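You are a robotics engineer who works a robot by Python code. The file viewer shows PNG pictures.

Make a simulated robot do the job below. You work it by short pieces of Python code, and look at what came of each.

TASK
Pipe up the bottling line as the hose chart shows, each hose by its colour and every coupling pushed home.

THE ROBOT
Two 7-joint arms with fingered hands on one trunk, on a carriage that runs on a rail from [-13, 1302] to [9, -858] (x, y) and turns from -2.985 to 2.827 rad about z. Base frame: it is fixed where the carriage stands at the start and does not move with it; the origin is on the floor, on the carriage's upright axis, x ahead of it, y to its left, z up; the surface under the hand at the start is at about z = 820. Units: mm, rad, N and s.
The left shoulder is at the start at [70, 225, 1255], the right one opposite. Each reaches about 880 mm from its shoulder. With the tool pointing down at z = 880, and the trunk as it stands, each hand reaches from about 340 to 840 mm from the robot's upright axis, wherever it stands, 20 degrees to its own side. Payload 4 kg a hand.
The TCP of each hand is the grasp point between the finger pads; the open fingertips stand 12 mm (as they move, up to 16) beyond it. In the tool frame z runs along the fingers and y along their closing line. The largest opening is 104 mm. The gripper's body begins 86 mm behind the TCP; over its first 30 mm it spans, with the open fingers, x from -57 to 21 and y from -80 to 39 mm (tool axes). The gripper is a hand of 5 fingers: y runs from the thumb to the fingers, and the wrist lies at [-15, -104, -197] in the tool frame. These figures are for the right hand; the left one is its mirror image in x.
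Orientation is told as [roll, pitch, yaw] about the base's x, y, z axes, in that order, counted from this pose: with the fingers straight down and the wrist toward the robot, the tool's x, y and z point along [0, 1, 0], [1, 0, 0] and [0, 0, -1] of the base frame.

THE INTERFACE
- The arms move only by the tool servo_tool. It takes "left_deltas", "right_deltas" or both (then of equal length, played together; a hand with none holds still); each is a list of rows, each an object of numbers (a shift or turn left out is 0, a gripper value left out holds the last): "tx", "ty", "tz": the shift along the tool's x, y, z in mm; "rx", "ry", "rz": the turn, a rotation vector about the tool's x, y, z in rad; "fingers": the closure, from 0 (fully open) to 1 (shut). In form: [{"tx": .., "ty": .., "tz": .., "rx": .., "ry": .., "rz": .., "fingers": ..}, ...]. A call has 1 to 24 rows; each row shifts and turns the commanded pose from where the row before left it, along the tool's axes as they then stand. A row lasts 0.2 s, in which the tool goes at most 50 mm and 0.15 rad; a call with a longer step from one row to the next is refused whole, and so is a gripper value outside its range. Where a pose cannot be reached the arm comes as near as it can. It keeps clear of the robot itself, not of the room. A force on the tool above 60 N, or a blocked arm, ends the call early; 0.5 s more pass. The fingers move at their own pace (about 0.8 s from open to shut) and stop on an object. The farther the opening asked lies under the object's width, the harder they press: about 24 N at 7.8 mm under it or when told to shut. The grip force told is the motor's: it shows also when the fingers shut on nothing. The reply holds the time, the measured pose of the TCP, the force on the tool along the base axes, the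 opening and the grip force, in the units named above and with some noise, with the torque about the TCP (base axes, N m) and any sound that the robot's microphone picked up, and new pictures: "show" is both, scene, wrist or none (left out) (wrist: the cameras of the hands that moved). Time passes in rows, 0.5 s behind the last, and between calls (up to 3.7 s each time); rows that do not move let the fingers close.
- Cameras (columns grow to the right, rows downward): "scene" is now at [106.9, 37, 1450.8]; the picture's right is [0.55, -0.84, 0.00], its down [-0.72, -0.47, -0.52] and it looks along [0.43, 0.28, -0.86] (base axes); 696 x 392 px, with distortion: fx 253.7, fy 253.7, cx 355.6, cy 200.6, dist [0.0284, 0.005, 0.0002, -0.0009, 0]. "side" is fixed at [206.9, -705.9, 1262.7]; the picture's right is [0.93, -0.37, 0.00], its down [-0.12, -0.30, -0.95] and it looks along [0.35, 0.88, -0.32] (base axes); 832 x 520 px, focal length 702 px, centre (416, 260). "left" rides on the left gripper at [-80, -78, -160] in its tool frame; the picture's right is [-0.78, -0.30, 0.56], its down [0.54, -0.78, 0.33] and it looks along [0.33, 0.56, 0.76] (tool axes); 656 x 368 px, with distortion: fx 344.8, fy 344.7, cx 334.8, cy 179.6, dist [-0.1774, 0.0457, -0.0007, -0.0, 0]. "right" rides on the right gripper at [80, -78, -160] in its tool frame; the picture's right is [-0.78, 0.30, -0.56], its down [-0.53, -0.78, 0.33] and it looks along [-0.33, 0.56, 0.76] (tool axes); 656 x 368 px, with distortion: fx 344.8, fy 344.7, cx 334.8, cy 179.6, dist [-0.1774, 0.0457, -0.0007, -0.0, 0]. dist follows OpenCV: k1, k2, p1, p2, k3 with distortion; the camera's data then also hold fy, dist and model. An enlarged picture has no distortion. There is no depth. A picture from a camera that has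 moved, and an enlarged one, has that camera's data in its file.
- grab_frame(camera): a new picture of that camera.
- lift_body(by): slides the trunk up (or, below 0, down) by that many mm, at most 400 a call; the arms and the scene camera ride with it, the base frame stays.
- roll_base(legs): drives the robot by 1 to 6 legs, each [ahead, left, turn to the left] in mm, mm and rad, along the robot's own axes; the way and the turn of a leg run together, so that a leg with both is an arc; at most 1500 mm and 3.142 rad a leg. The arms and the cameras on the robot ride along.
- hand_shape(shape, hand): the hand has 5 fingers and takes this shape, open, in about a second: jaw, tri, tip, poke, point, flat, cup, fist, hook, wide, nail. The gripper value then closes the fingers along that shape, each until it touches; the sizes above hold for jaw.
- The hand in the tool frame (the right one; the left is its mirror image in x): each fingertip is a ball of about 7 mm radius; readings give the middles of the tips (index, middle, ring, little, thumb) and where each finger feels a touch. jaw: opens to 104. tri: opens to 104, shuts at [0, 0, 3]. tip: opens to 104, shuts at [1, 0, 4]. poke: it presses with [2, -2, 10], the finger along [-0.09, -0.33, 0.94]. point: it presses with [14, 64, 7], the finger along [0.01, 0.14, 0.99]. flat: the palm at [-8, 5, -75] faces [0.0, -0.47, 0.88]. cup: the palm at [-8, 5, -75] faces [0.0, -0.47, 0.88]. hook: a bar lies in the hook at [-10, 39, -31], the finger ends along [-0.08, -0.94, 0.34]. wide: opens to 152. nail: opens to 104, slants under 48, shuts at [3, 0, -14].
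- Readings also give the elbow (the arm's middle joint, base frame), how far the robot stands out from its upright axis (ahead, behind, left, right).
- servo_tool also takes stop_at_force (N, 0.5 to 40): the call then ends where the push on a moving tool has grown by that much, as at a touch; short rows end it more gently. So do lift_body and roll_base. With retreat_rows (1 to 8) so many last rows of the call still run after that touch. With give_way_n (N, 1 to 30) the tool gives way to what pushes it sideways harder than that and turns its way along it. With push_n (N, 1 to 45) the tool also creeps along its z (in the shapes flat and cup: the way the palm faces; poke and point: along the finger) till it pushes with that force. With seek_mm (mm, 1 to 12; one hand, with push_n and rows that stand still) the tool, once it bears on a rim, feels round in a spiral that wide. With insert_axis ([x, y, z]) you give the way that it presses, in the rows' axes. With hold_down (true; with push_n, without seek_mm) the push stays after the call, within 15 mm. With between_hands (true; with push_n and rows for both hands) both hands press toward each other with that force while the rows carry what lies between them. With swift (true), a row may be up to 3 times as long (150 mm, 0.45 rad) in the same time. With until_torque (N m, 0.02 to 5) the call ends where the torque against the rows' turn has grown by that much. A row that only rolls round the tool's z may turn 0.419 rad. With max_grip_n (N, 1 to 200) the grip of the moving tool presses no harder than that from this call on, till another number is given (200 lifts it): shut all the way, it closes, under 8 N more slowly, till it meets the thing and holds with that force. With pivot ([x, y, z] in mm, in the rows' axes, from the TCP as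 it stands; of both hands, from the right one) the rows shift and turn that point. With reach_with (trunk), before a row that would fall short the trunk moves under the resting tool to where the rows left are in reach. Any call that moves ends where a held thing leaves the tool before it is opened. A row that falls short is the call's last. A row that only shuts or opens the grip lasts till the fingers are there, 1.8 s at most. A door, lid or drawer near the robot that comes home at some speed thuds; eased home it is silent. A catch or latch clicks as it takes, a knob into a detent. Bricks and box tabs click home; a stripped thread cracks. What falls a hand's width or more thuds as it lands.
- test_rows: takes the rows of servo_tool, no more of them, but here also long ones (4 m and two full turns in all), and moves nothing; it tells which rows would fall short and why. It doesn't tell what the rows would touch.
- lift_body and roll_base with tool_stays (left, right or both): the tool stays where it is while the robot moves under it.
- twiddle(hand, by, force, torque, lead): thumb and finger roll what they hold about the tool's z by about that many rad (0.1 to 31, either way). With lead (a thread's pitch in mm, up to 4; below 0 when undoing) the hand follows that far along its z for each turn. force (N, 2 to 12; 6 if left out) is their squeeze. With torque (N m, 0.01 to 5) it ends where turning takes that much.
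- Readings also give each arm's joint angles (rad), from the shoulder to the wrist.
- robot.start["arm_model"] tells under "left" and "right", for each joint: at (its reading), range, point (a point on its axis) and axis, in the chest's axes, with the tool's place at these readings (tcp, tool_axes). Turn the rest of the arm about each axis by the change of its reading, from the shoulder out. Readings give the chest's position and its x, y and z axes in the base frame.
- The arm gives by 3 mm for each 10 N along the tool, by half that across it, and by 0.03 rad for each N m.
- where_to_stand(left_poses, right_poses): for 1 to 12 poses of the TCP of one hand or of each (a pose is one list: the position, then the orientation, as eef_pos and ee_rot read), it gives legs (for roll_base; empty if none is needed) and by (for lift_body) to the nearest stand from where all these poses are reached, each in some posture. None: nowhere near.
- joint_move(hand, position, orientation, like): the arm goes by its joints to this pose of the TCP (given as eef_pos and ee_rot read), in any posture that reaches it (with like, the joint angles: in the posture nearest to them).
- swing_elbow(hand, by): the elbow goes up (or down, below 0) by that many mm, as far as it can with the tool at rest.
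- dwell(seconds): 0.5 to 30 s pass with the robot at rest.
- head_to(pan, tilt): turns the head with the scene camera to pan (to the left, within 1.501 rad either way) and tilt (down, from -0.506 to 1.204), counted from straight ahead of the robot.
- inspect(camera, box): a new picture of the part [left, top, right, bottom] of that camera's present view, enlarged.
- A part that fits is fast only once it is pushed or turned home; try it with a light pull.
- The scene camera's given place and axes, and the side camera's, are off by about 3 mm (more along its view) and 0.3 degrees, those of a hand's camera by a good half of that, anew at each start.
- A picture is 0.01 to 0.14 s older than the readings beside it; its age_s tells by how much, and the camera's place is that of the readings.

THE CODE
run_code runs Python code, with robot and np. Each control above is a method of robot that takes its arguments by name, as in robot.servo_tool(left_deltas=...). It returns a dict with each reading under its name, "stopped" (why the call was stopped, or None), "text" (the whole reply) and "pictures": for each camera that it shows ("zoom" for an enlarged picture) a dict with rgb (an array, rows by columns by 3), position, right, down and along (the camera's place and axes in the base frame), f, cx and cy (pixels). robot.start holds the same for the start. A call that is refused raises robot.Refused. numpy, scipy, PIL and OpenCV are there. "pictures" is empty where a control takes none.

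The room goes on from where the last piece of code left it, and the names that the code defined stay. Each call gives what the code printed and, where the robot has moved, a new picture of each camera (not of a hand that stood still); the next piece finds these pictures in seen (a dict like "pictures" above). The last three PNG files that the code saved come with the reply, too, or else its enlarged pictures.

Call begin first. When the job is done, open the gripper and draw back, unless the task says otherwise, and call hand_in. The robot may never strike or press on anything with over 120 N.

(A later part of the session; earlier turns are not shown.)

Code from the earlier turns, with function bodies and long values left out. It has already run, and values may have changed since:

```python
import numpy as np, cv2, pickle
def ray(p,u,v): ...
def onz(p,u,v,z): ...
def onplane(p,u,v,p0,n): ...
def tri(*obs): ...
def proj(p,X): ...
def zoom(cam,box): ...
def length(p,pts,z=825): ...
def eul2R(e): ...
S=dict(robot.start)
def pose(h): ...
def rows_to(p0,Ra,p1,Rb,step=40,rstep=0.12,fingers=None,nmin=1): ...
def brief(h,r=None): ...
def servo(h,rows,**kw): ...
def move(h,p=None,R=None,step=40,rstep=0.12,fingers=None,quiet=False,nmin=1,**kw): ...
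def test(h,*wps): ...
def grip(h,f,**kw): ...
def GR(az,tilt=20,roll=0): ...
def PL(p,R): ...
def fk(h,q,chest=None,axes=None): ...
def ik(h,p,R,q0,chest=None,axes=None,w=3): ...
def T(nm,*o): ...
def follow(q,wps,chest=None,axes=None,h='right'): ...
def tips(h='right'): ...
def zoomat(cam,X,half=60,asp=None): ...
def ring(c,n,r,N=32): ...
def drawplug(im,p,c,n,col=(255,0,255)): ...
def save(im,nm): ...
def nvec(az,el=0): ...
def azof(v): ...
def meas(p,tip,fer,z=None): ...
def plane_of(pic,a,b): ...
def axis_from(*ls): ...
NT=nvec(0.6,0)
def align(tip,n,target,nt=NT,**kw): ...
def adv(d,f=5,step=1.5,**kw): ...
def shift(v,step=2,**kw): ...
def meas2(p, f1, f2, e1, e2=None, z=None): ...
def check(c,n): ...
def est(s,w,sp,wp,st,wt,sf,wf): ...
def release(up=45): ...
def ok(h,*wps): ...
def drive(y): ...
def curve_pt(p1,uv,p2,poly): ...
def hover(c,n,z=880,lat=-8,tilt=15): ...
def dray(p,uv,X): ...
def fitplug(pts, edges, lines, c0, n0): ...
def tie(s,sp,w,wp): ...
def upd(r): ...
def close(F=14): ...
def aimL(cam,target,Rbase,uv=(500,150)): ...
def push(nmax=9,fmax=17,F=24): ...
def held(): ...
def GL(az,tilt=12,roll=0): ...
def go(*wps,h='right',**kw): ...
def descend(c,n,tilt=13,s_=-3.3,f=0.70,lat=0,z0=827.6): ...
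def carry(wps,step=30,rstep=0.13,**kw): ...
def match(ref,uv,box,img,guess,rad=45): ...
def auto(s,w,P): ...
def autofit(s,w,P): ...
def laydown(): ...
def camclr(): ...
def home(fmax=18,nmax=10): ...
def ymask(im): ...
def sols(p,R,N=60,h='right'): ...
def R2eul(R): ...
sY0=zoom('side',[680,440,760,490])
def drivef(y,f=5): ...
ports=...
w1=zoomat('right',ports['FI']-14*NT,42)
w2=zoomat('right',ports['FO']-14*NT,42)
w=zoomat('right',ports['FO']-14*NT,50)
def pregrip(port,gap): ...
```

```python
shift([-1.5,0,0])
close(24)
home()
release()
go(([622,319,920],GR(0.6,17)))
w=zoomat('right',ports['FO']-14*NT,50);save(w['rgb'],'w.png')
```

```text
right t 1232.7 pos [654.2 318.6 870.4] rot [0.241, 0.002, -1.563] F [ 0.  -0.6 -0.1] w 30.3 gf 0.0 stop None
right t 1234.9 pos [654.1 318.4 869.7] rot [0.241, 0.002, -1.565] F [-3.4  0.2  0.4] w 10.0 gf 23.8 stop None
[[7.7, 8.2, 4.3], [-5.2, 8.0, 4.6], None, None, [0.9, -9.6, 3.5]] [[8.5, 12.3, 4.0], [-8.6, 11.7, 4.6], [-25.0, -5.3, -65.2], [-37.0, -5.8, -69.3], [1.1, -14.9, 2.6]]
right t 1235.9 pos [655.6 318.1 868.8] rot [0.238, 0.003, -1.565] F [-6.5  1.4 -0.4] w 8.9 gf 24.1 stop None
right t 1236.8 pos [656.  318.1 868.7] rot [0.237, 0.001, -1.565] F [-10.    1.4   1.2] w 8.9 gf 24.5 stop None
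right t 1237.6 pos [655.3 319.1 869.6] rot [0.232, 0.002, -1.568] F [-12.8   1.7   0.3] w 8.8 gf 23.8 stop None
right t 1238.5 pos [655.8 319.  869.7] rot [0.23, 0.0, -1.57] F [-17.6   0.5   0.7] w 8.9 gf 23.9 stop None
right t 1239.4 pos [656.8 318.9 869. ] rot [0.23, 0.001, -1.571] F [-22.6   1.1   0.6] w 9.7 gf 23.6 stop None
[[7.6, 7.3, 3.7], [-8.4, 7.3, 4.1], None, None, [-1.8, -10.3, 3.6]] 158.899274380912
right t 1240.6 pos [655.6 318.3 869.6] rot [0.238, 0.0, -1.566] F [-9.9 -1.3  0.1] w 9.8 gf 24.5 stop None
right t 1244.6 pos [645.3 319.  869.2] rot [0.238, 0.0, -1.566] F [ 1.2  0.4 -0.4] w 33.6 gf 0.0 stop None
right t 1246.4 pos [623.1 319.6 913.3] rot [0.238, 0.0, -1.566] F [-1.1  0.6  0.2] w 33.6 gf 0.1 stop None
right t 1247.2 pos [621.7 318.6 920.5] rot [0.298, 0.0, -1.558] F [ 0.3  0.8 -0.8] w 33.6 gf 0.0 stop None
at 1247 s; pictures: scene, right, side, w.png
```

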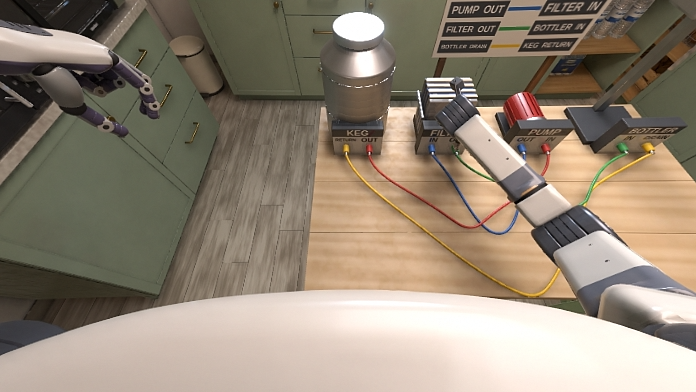

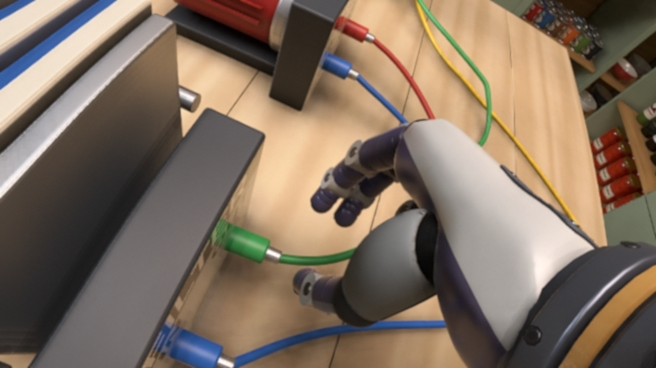

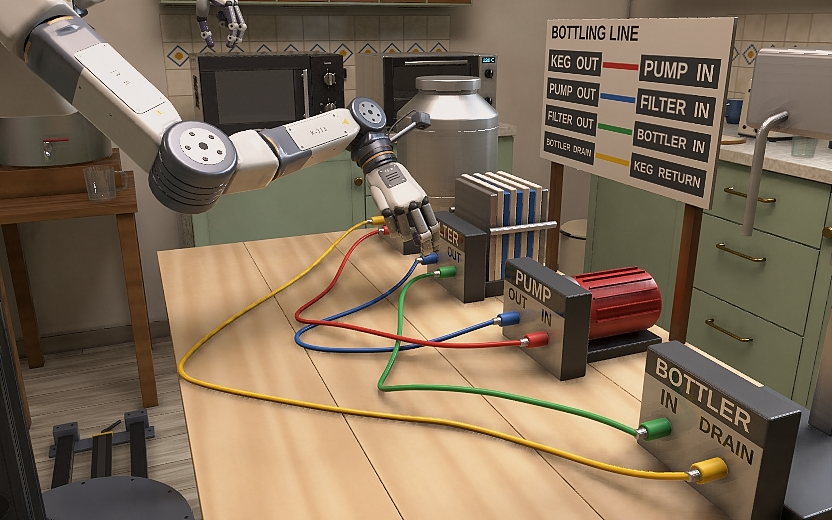

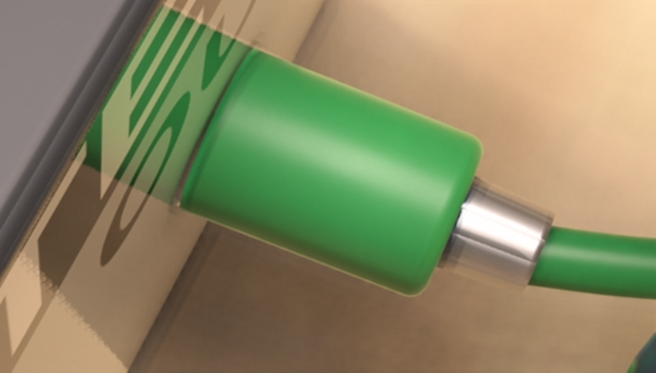

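```python
go(([600,340,990],GR(0.6,17)))
drive(S['robot x, y, heading'][1]-(340-85))
go(([625,95,945],GR(0.6,17)))
w1=zoomat('right',ports['PO']-14*NT,42);w2=zoomat('right',ports['PI']-14*NT,42)
save(np.vstack([w1['rgb'],w2['rgb']]),'w.png')
```

```text
right t 1248.1 pos [600.4 341.4 989.5] rot [0.298, 0.0, -1.558] F [-0.9 -0.5  0.3] w 33.6 gf 0.0 stop None
base [-2.8, 392.4, 0.002] None
right t 1250.6 pos [602.1  89.9 991.1] rot [0.298, -0.005, -1.56] F [-0.9 -0.3 -0.4] w 33.6 gf 0.0 stop None
right t 1251.4 pos [624.1  96.1 943.8] rot [0.297, -0.004, -1.56] F [-0.1  0.6 -0.4] w 33.6 gf 0.1 stop None
at 1251 s; pictures: scene, right, left, side, w.png
```

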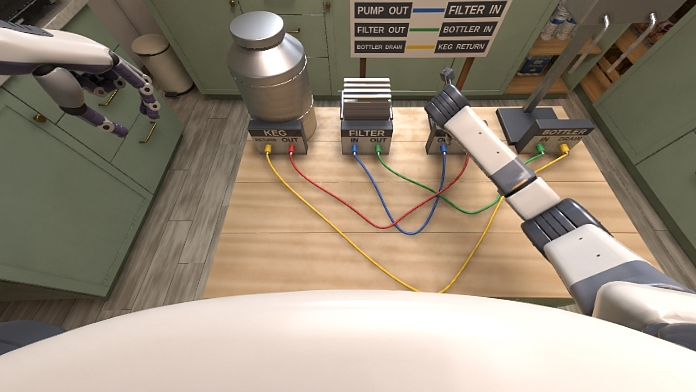

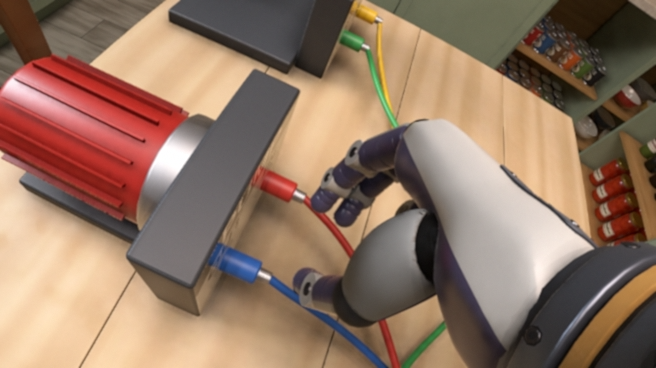

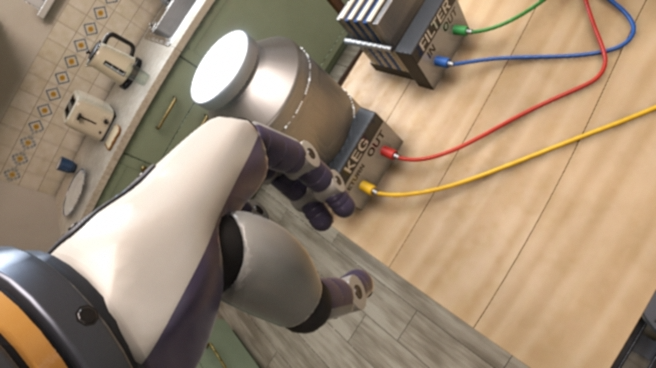

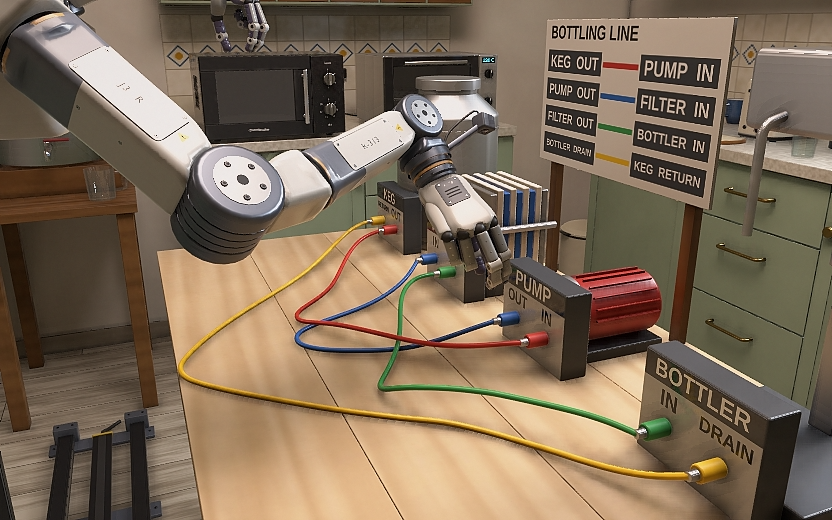

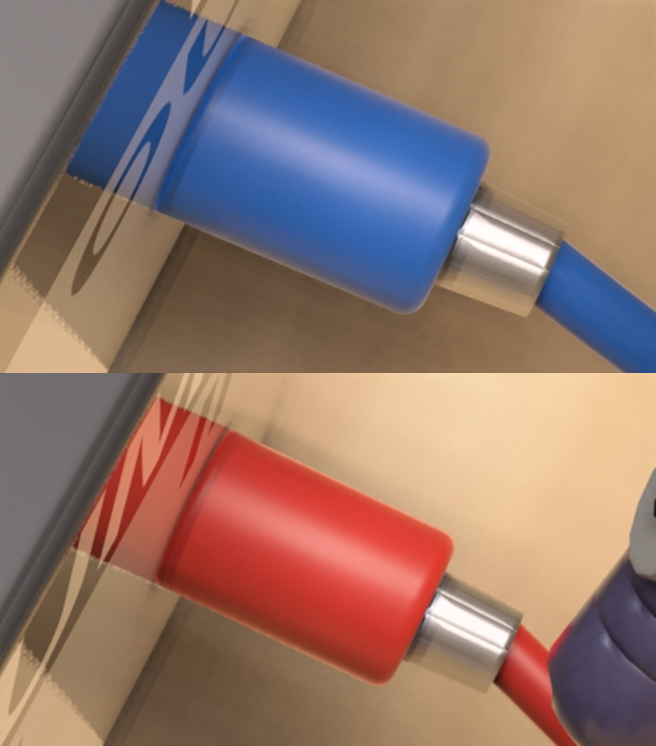

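```python
go(([590,60,985],GR(0.6,17)))
drive(S['robot x, y, heading'][1]-(60+230))
go(([605,-215,935],GR(0.6,17)),([625,-215,930],GR(0.6,17)),step=25)
w1=zoomat('right',ports['BI']-14*NT,46);w2=zoomat('right',ports['BD']-14*NT,40)
save(np.vstack([w1['rgb'],w2['rgb']]),'w.png')
```

```text
right t 1252.9 pos [591.4  57.8 984.2] rot [0.296, 0.005, -1.56] F [-0.2 -0.9 -0.1] w 33.6 gf 0.0 stop None
base [-1.0, 103.4, 0.004] None
right t 1255.5 pos [ 594.3 -231.7  984.6] rot [0.296, 0.005, -1.56] F [-0.1 -0.1  0.3] w 33.6 gf 0.0 stop None
right t 1256.7 pos [ 603.2 -215.1  934.9] rot [0.296, 0.005, -1.56] F [-0.4 -0.7  0. ] w 33.6 gf 0.0 stop None
right t 1257.3 pos [ 627.4 -215.1  929.8] rot [0.295, -0.003, -1.56] F [-0.2  0.2  0.6] w 33.6 gf 0.0 stop None
at 1257 s; pictures: scene, right, left, side, w.png
```

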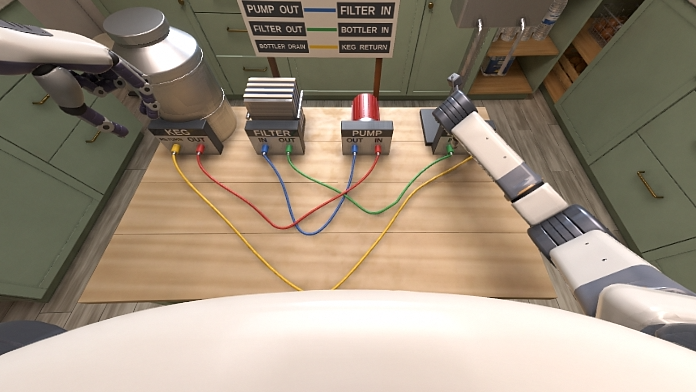

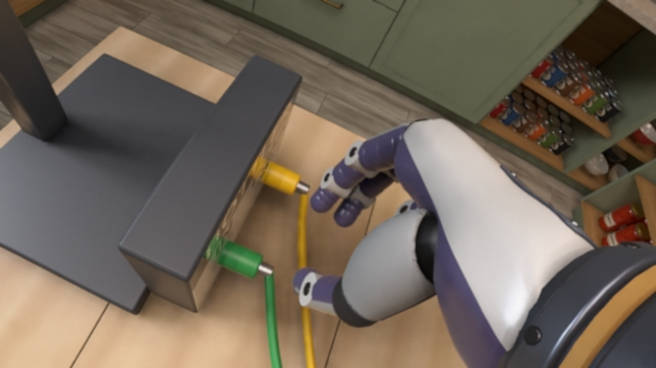

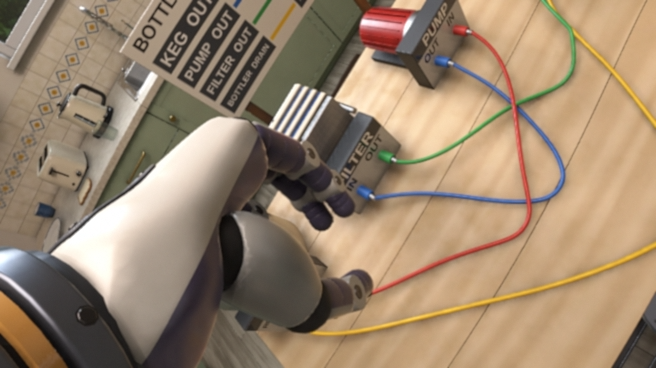

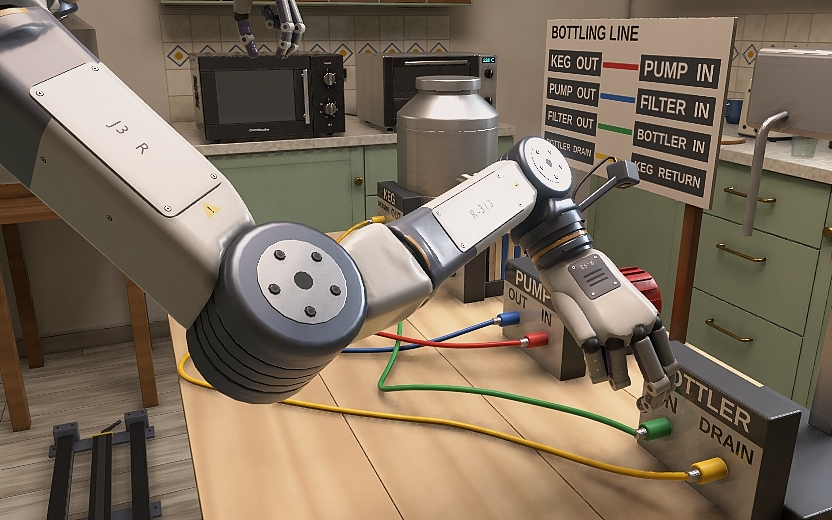

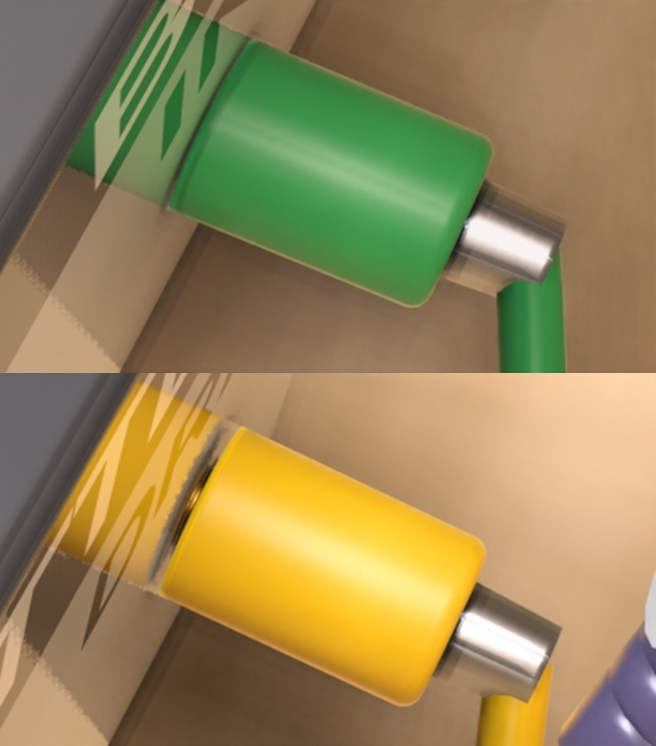

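```python
go(([627,-281,920],GR(0.6,17)),step=25)
cg=pregrip(ports['BD'],1.4)
```

```text
right t 1258.9 pos [ 626.  -280.8  920.9] rot [0.296, -0.002, -1.56] F [-0.2  0.3 -0.5] w 33.6 gf 0.1 stop None
right t 1260.9 pos [ 650.8 -281.6  894.7] rot [0.246, 0.0, -1.558] F [0.6 0.  0.2] w 32.3 gf 0.1 stop None
right t 1262.5 pos [ 660.5 -281.5  868.1] rot [0.246, -0.002, -1.558] F [ 0.3 -1.2  0.1] w 32.3 gf 0.0 stop None
tips along [  3.03 -13.8   -6.48] z [866.12 861.69 865.31]
[[ 670.38 -304.88  866.12]
 [ 653.55 -304.6   861.69]
 [ 660.39 -259.21  865.31]] 741.7965253947789
at 1263 s; pictures: scene, right, side, a.png
```

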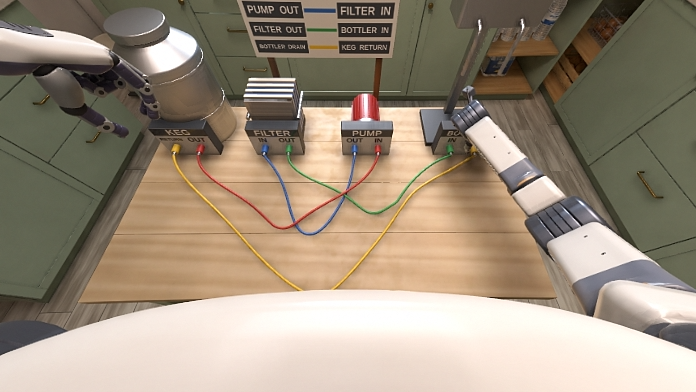

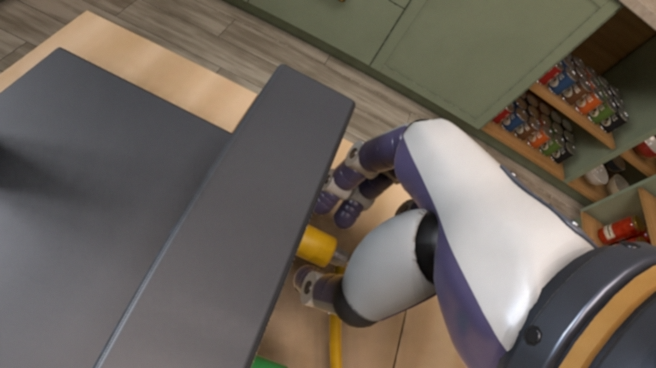

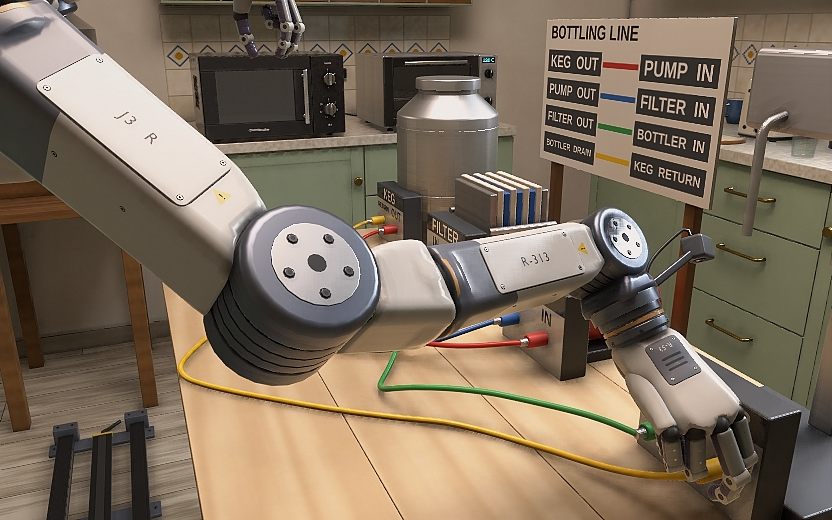

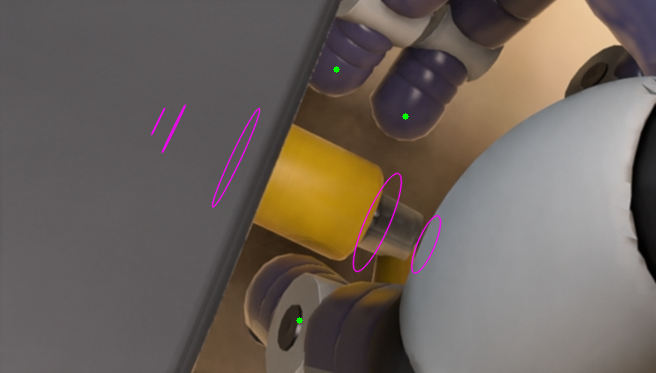

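```python
shift([-1.2,1.2,0.5])
close(24)
home()
release()
go(([627,-281,920],GR(0.6,17)))
w=zoomat('right',ports['BD']-14*NT,50);save(w['rgb'],'w.png')
s=zoom('side',[680,440,760,490]);save(np.vstack([s['rgb'],sY0['rgb'] if isinstance(sY0,dict) else sY0]),'s.png')
```

```text
right t 1263.0 pos [ 660.3 -280.7  870. ] rot [0.246, -0.002, -1.558] F [ 0.3 -1.  -0.6] w 32.3 gf 0.0 stop None
right t 1265.2 pos [ 658.8 -279.1  869.1] rot [0.245, -0.002, -1.56] F [-1.5 -1.8 -0.1] w 13.0 gf 23.8 stop None
[[8.4, 7.6, 4.6], [-4.4, 7.1, 3.4], None, None, [0.2, -10.9, 3.3]] [[8.8, 11.8, 3.8], [-8.8, 10.8, 3.2], [-25.2, -6.5, -63.3], [-35.9, -6.8, -68.0], [0.3, -16.0, 1.7]]
right t 1266.2 pos [ 659.6 -281.5  869.4] rot [0.242, -0.001, -1.565] F [-8.  -0.5  0.9] w 10.7 gf 23.9 stop None
right t 1267.0 pos [ 659.4 -281.8  869.2] rot [0.24, -0.001, -1.567] F [-11.1  -0.6   1.4] w 10.2 gf 24.2 stop None
right t 1268.1 pos [ 661.1 -281.1  868.8] rot [0.237, -0.001, -1.568] F [-14.7  -0.2   1.3] w 10.2 gf 23.5 stop None
right t 1268.9 pos [ 660.6 -281.7  869.8] rot [0.235, -0.001, -1.57] F [-16.5   0.7   0.6] w 10.3 gf 23.7 stop None
right t 1269.8 pos [ 659.7 -283.   869.8] rot [0.229, -0.001, -1.578] F [-26.6  -0.1   1. ] w 9.9 gf 23.9 stop None
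[[9.0, 6.9, 3.7], [-3.8, 6.5, 4.0], None, None, [0.3, -12.2, 2.3]] 743.767575610743
right t 1271.0 pos [ 658.9 -283.2  868.1] rot [0.236, -0.003, -1.572] F [-14.5  -2.    0.1] w 9.8 gf 24.2 stop None
right t 1275.0 pos [ 650.9 -281.5  870.7] rot [0.248, 0.001, -1.565] F [-0.8  0.6  0.7] w 34.1 gf 0.1 stop None
right t 1276.7 pos [ 627.7 -281.7  914.5] rot [0.248, 0.001, -1.565] F [ 0.2 -0.7 -0.4] w 34.1 gf 0.2 stop None
right t 1277.2 pos [ 627.5 -280.1  920.5] rot [0.293, -0.001, -1.555] F [0.7 0.4 0.3] w 34.1 gf 0.1 stop None
at 1277 s; pictures: scene, right, side, w.png, s.png
```

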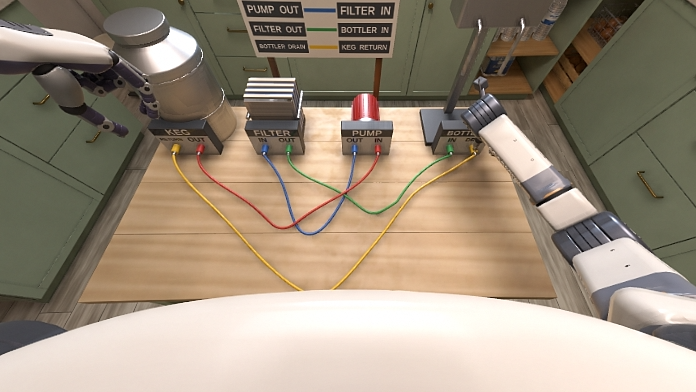

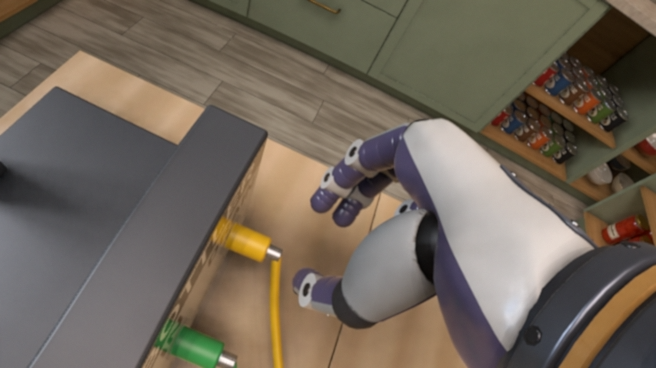

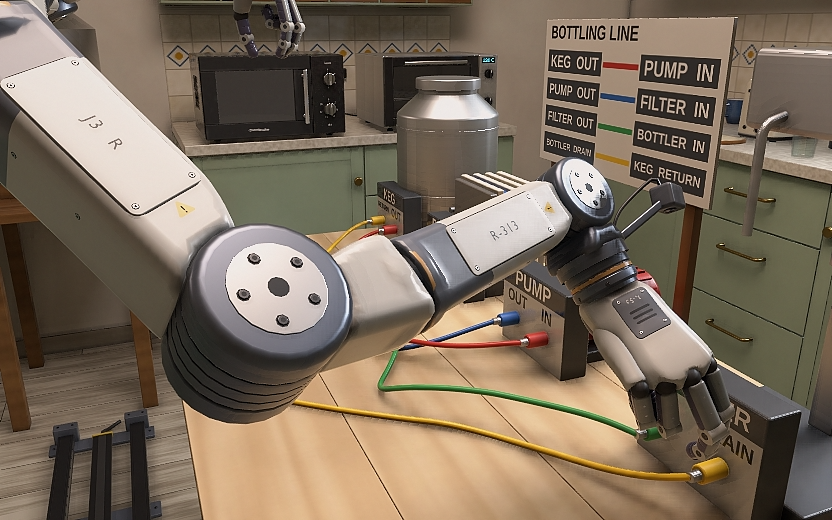

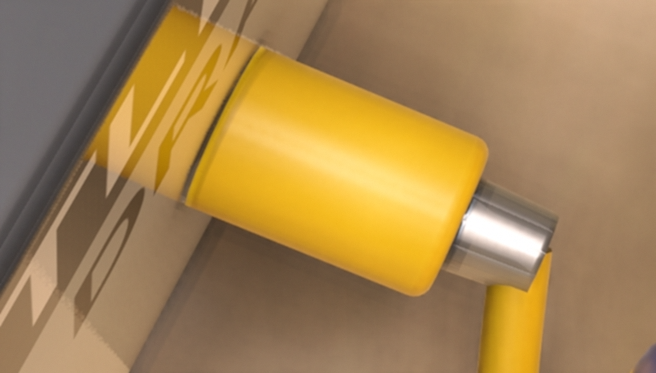

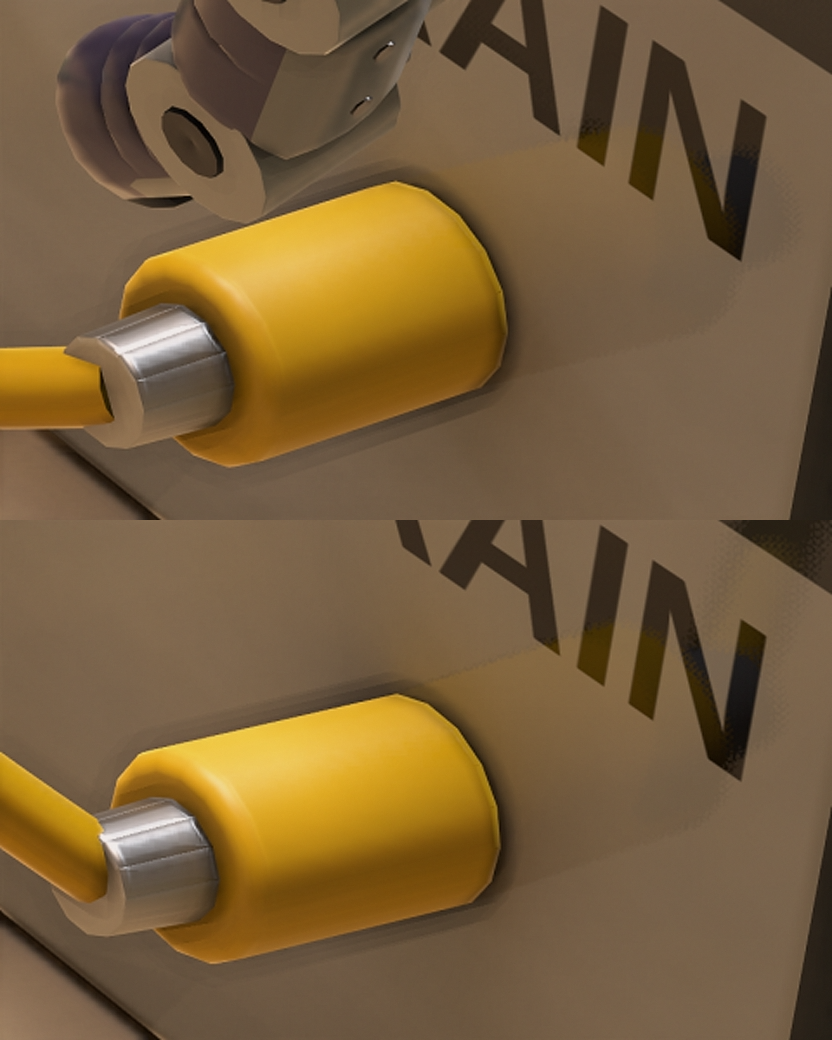

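```python
go(([590,-281,990],GR(0.6,17)),([520,-281,1080],GR(0.6,17)),step=30)
grip('right',0.0);grip('left',0.0)
boxes={'keg':[355,203,415,241],'filter':[405,245,465,283],'pump':[485,305,560,352],'bottler':[625,405,745,490]}
A={k:zoom('side',b)['rgb'] for k,b in boxes.items()}
r=upd(robot.dwell(seconds=20))
B={k:zoom('side',b)['rgb'] for k,b in boxes.items()}
for k in A:
    a=cv2.GaussianBlur(cv2.cvtColor(A[k],cv2.COLOR_RGB2GRAY).astype(np.float32),(0,0),2);b=cv2.GaussianBlur(cv2.cvtColor(B[k],cv2.COLOR_RGB2GRAY).astype(np.float32),(0,0),2)
    print(k,np.abs(a-b).mean().round(2),np.percentile(np.abs(a-b),99.9).round(1))
ims=[cv2.resize(B[k],(624,390)) for k in B]
save(np.vstack([np.hstack(ims[:2]),np.hstack(ims[2:])]),'all.png')
c=zoom('side',[520,0,760,215]);save(c['rgb'],'chart.png')
brief('right');brief('left')
```

```text
right t 1278.3 pos [ 589.8 -281.   990.3] rot [0.302, -0.001, -1.566] F [-0.6 -0.6  0. ] w 34.1 gf 0.0 stop None
right t 1279.7 pos [ 520.1 -280.2 1079.7] rot [0.293, 0.002, -1.559] F [ 0.  -1.   0.3] w 34.1 gf 0.0 stop None
keg 0.17 0.7
filter 0.17 0.7
pump 0.17 0.7
bottler 0.33 2.3
right t 1307.2 pos [ 520.1 -280.1 1080.1] rot [0.293, 0.002, -1.559] F [0.2 0.5 0. ] w 98.8 gf 0.0 stop None
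left t 1307.2 pos [ 405.9  431.  1223.1] rot [-0.001, -0.004, -0.525] F [-0.6  0.7  0.5] w 97.4 gf 0.1 stop None
at 1309 s; pictures: scene, right, left, side, all.png, chart.png
```

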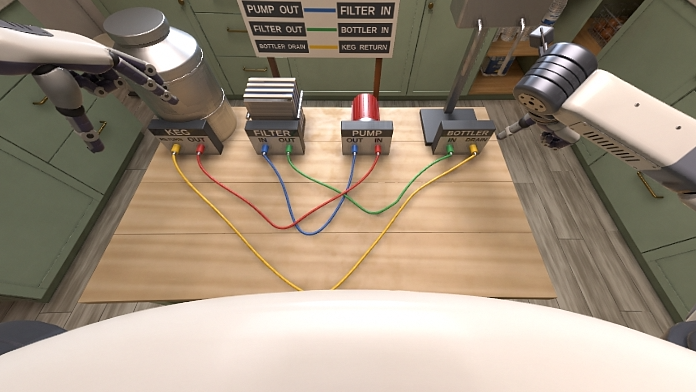

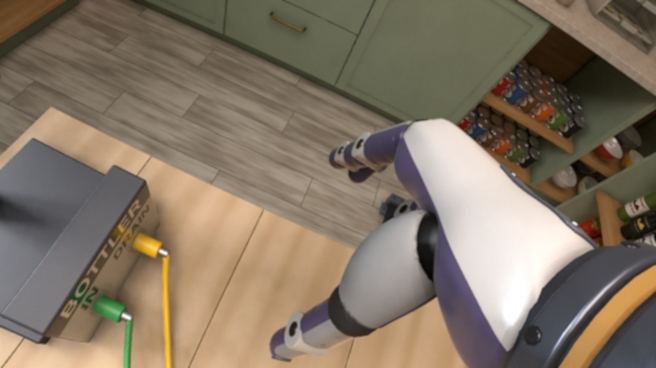

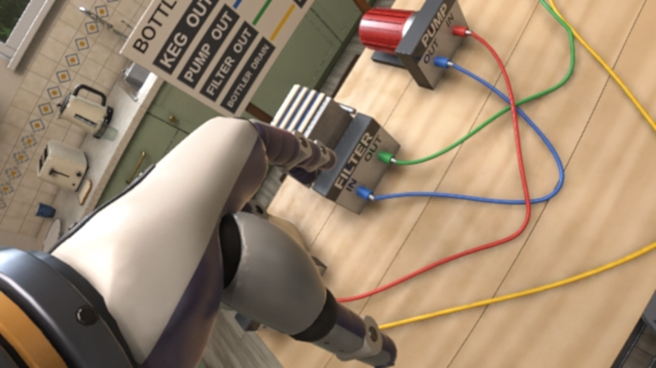

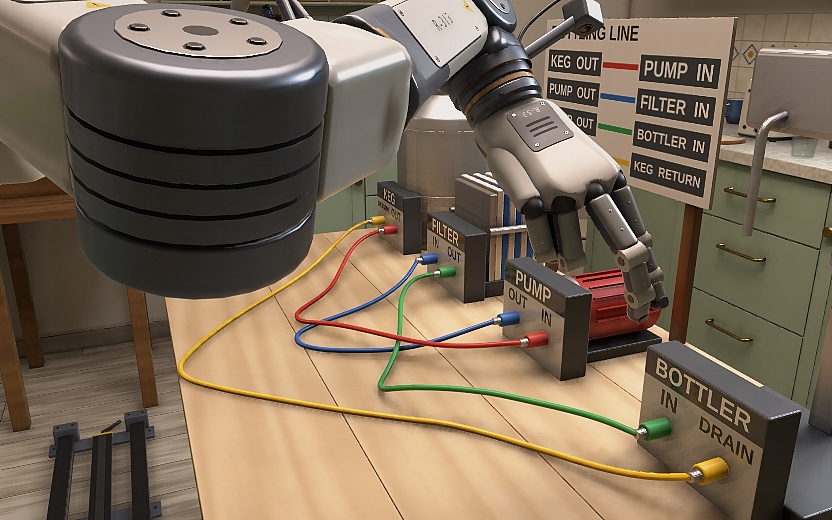

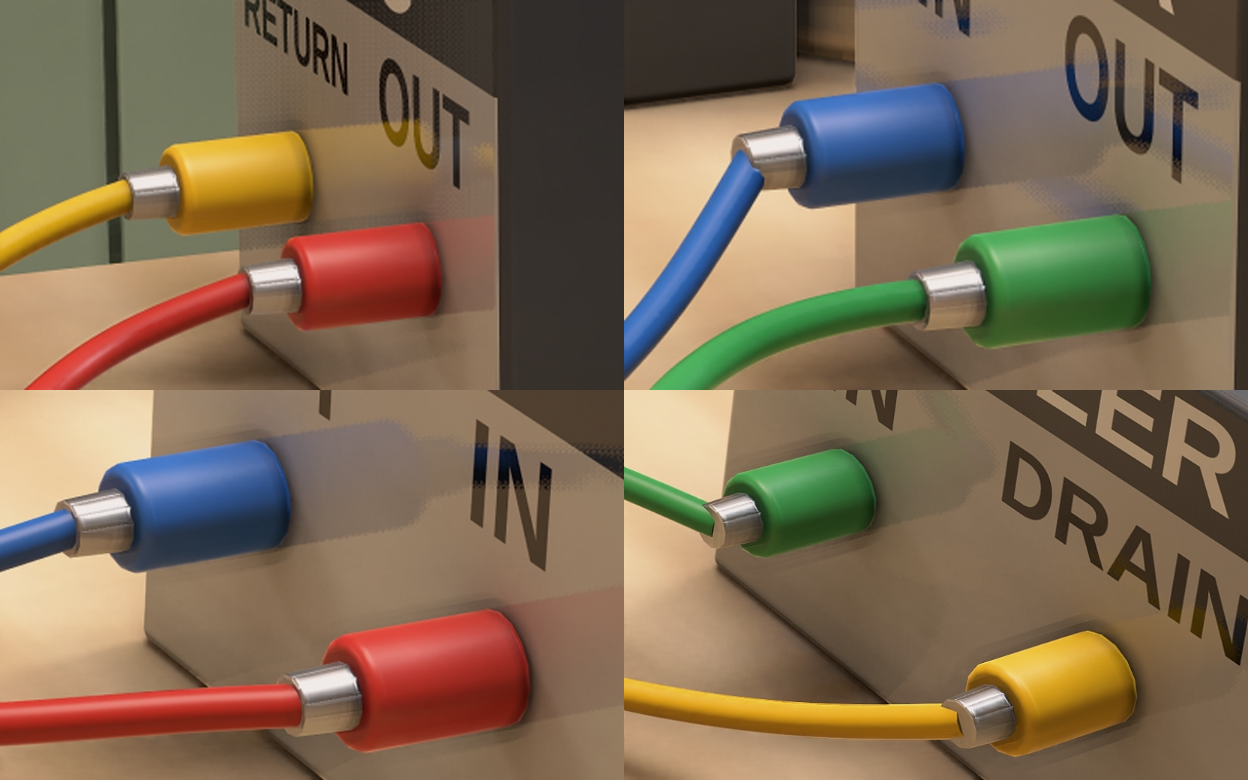

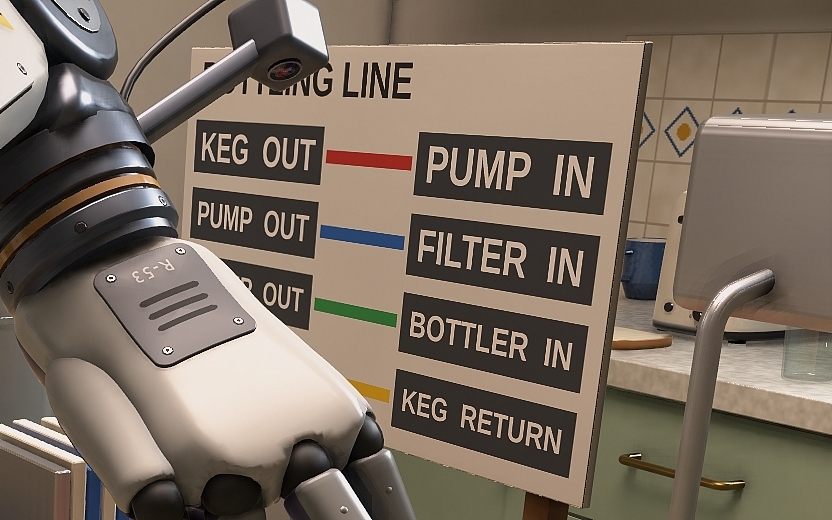

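Request:
hand_in()

```text
Handed in.
```

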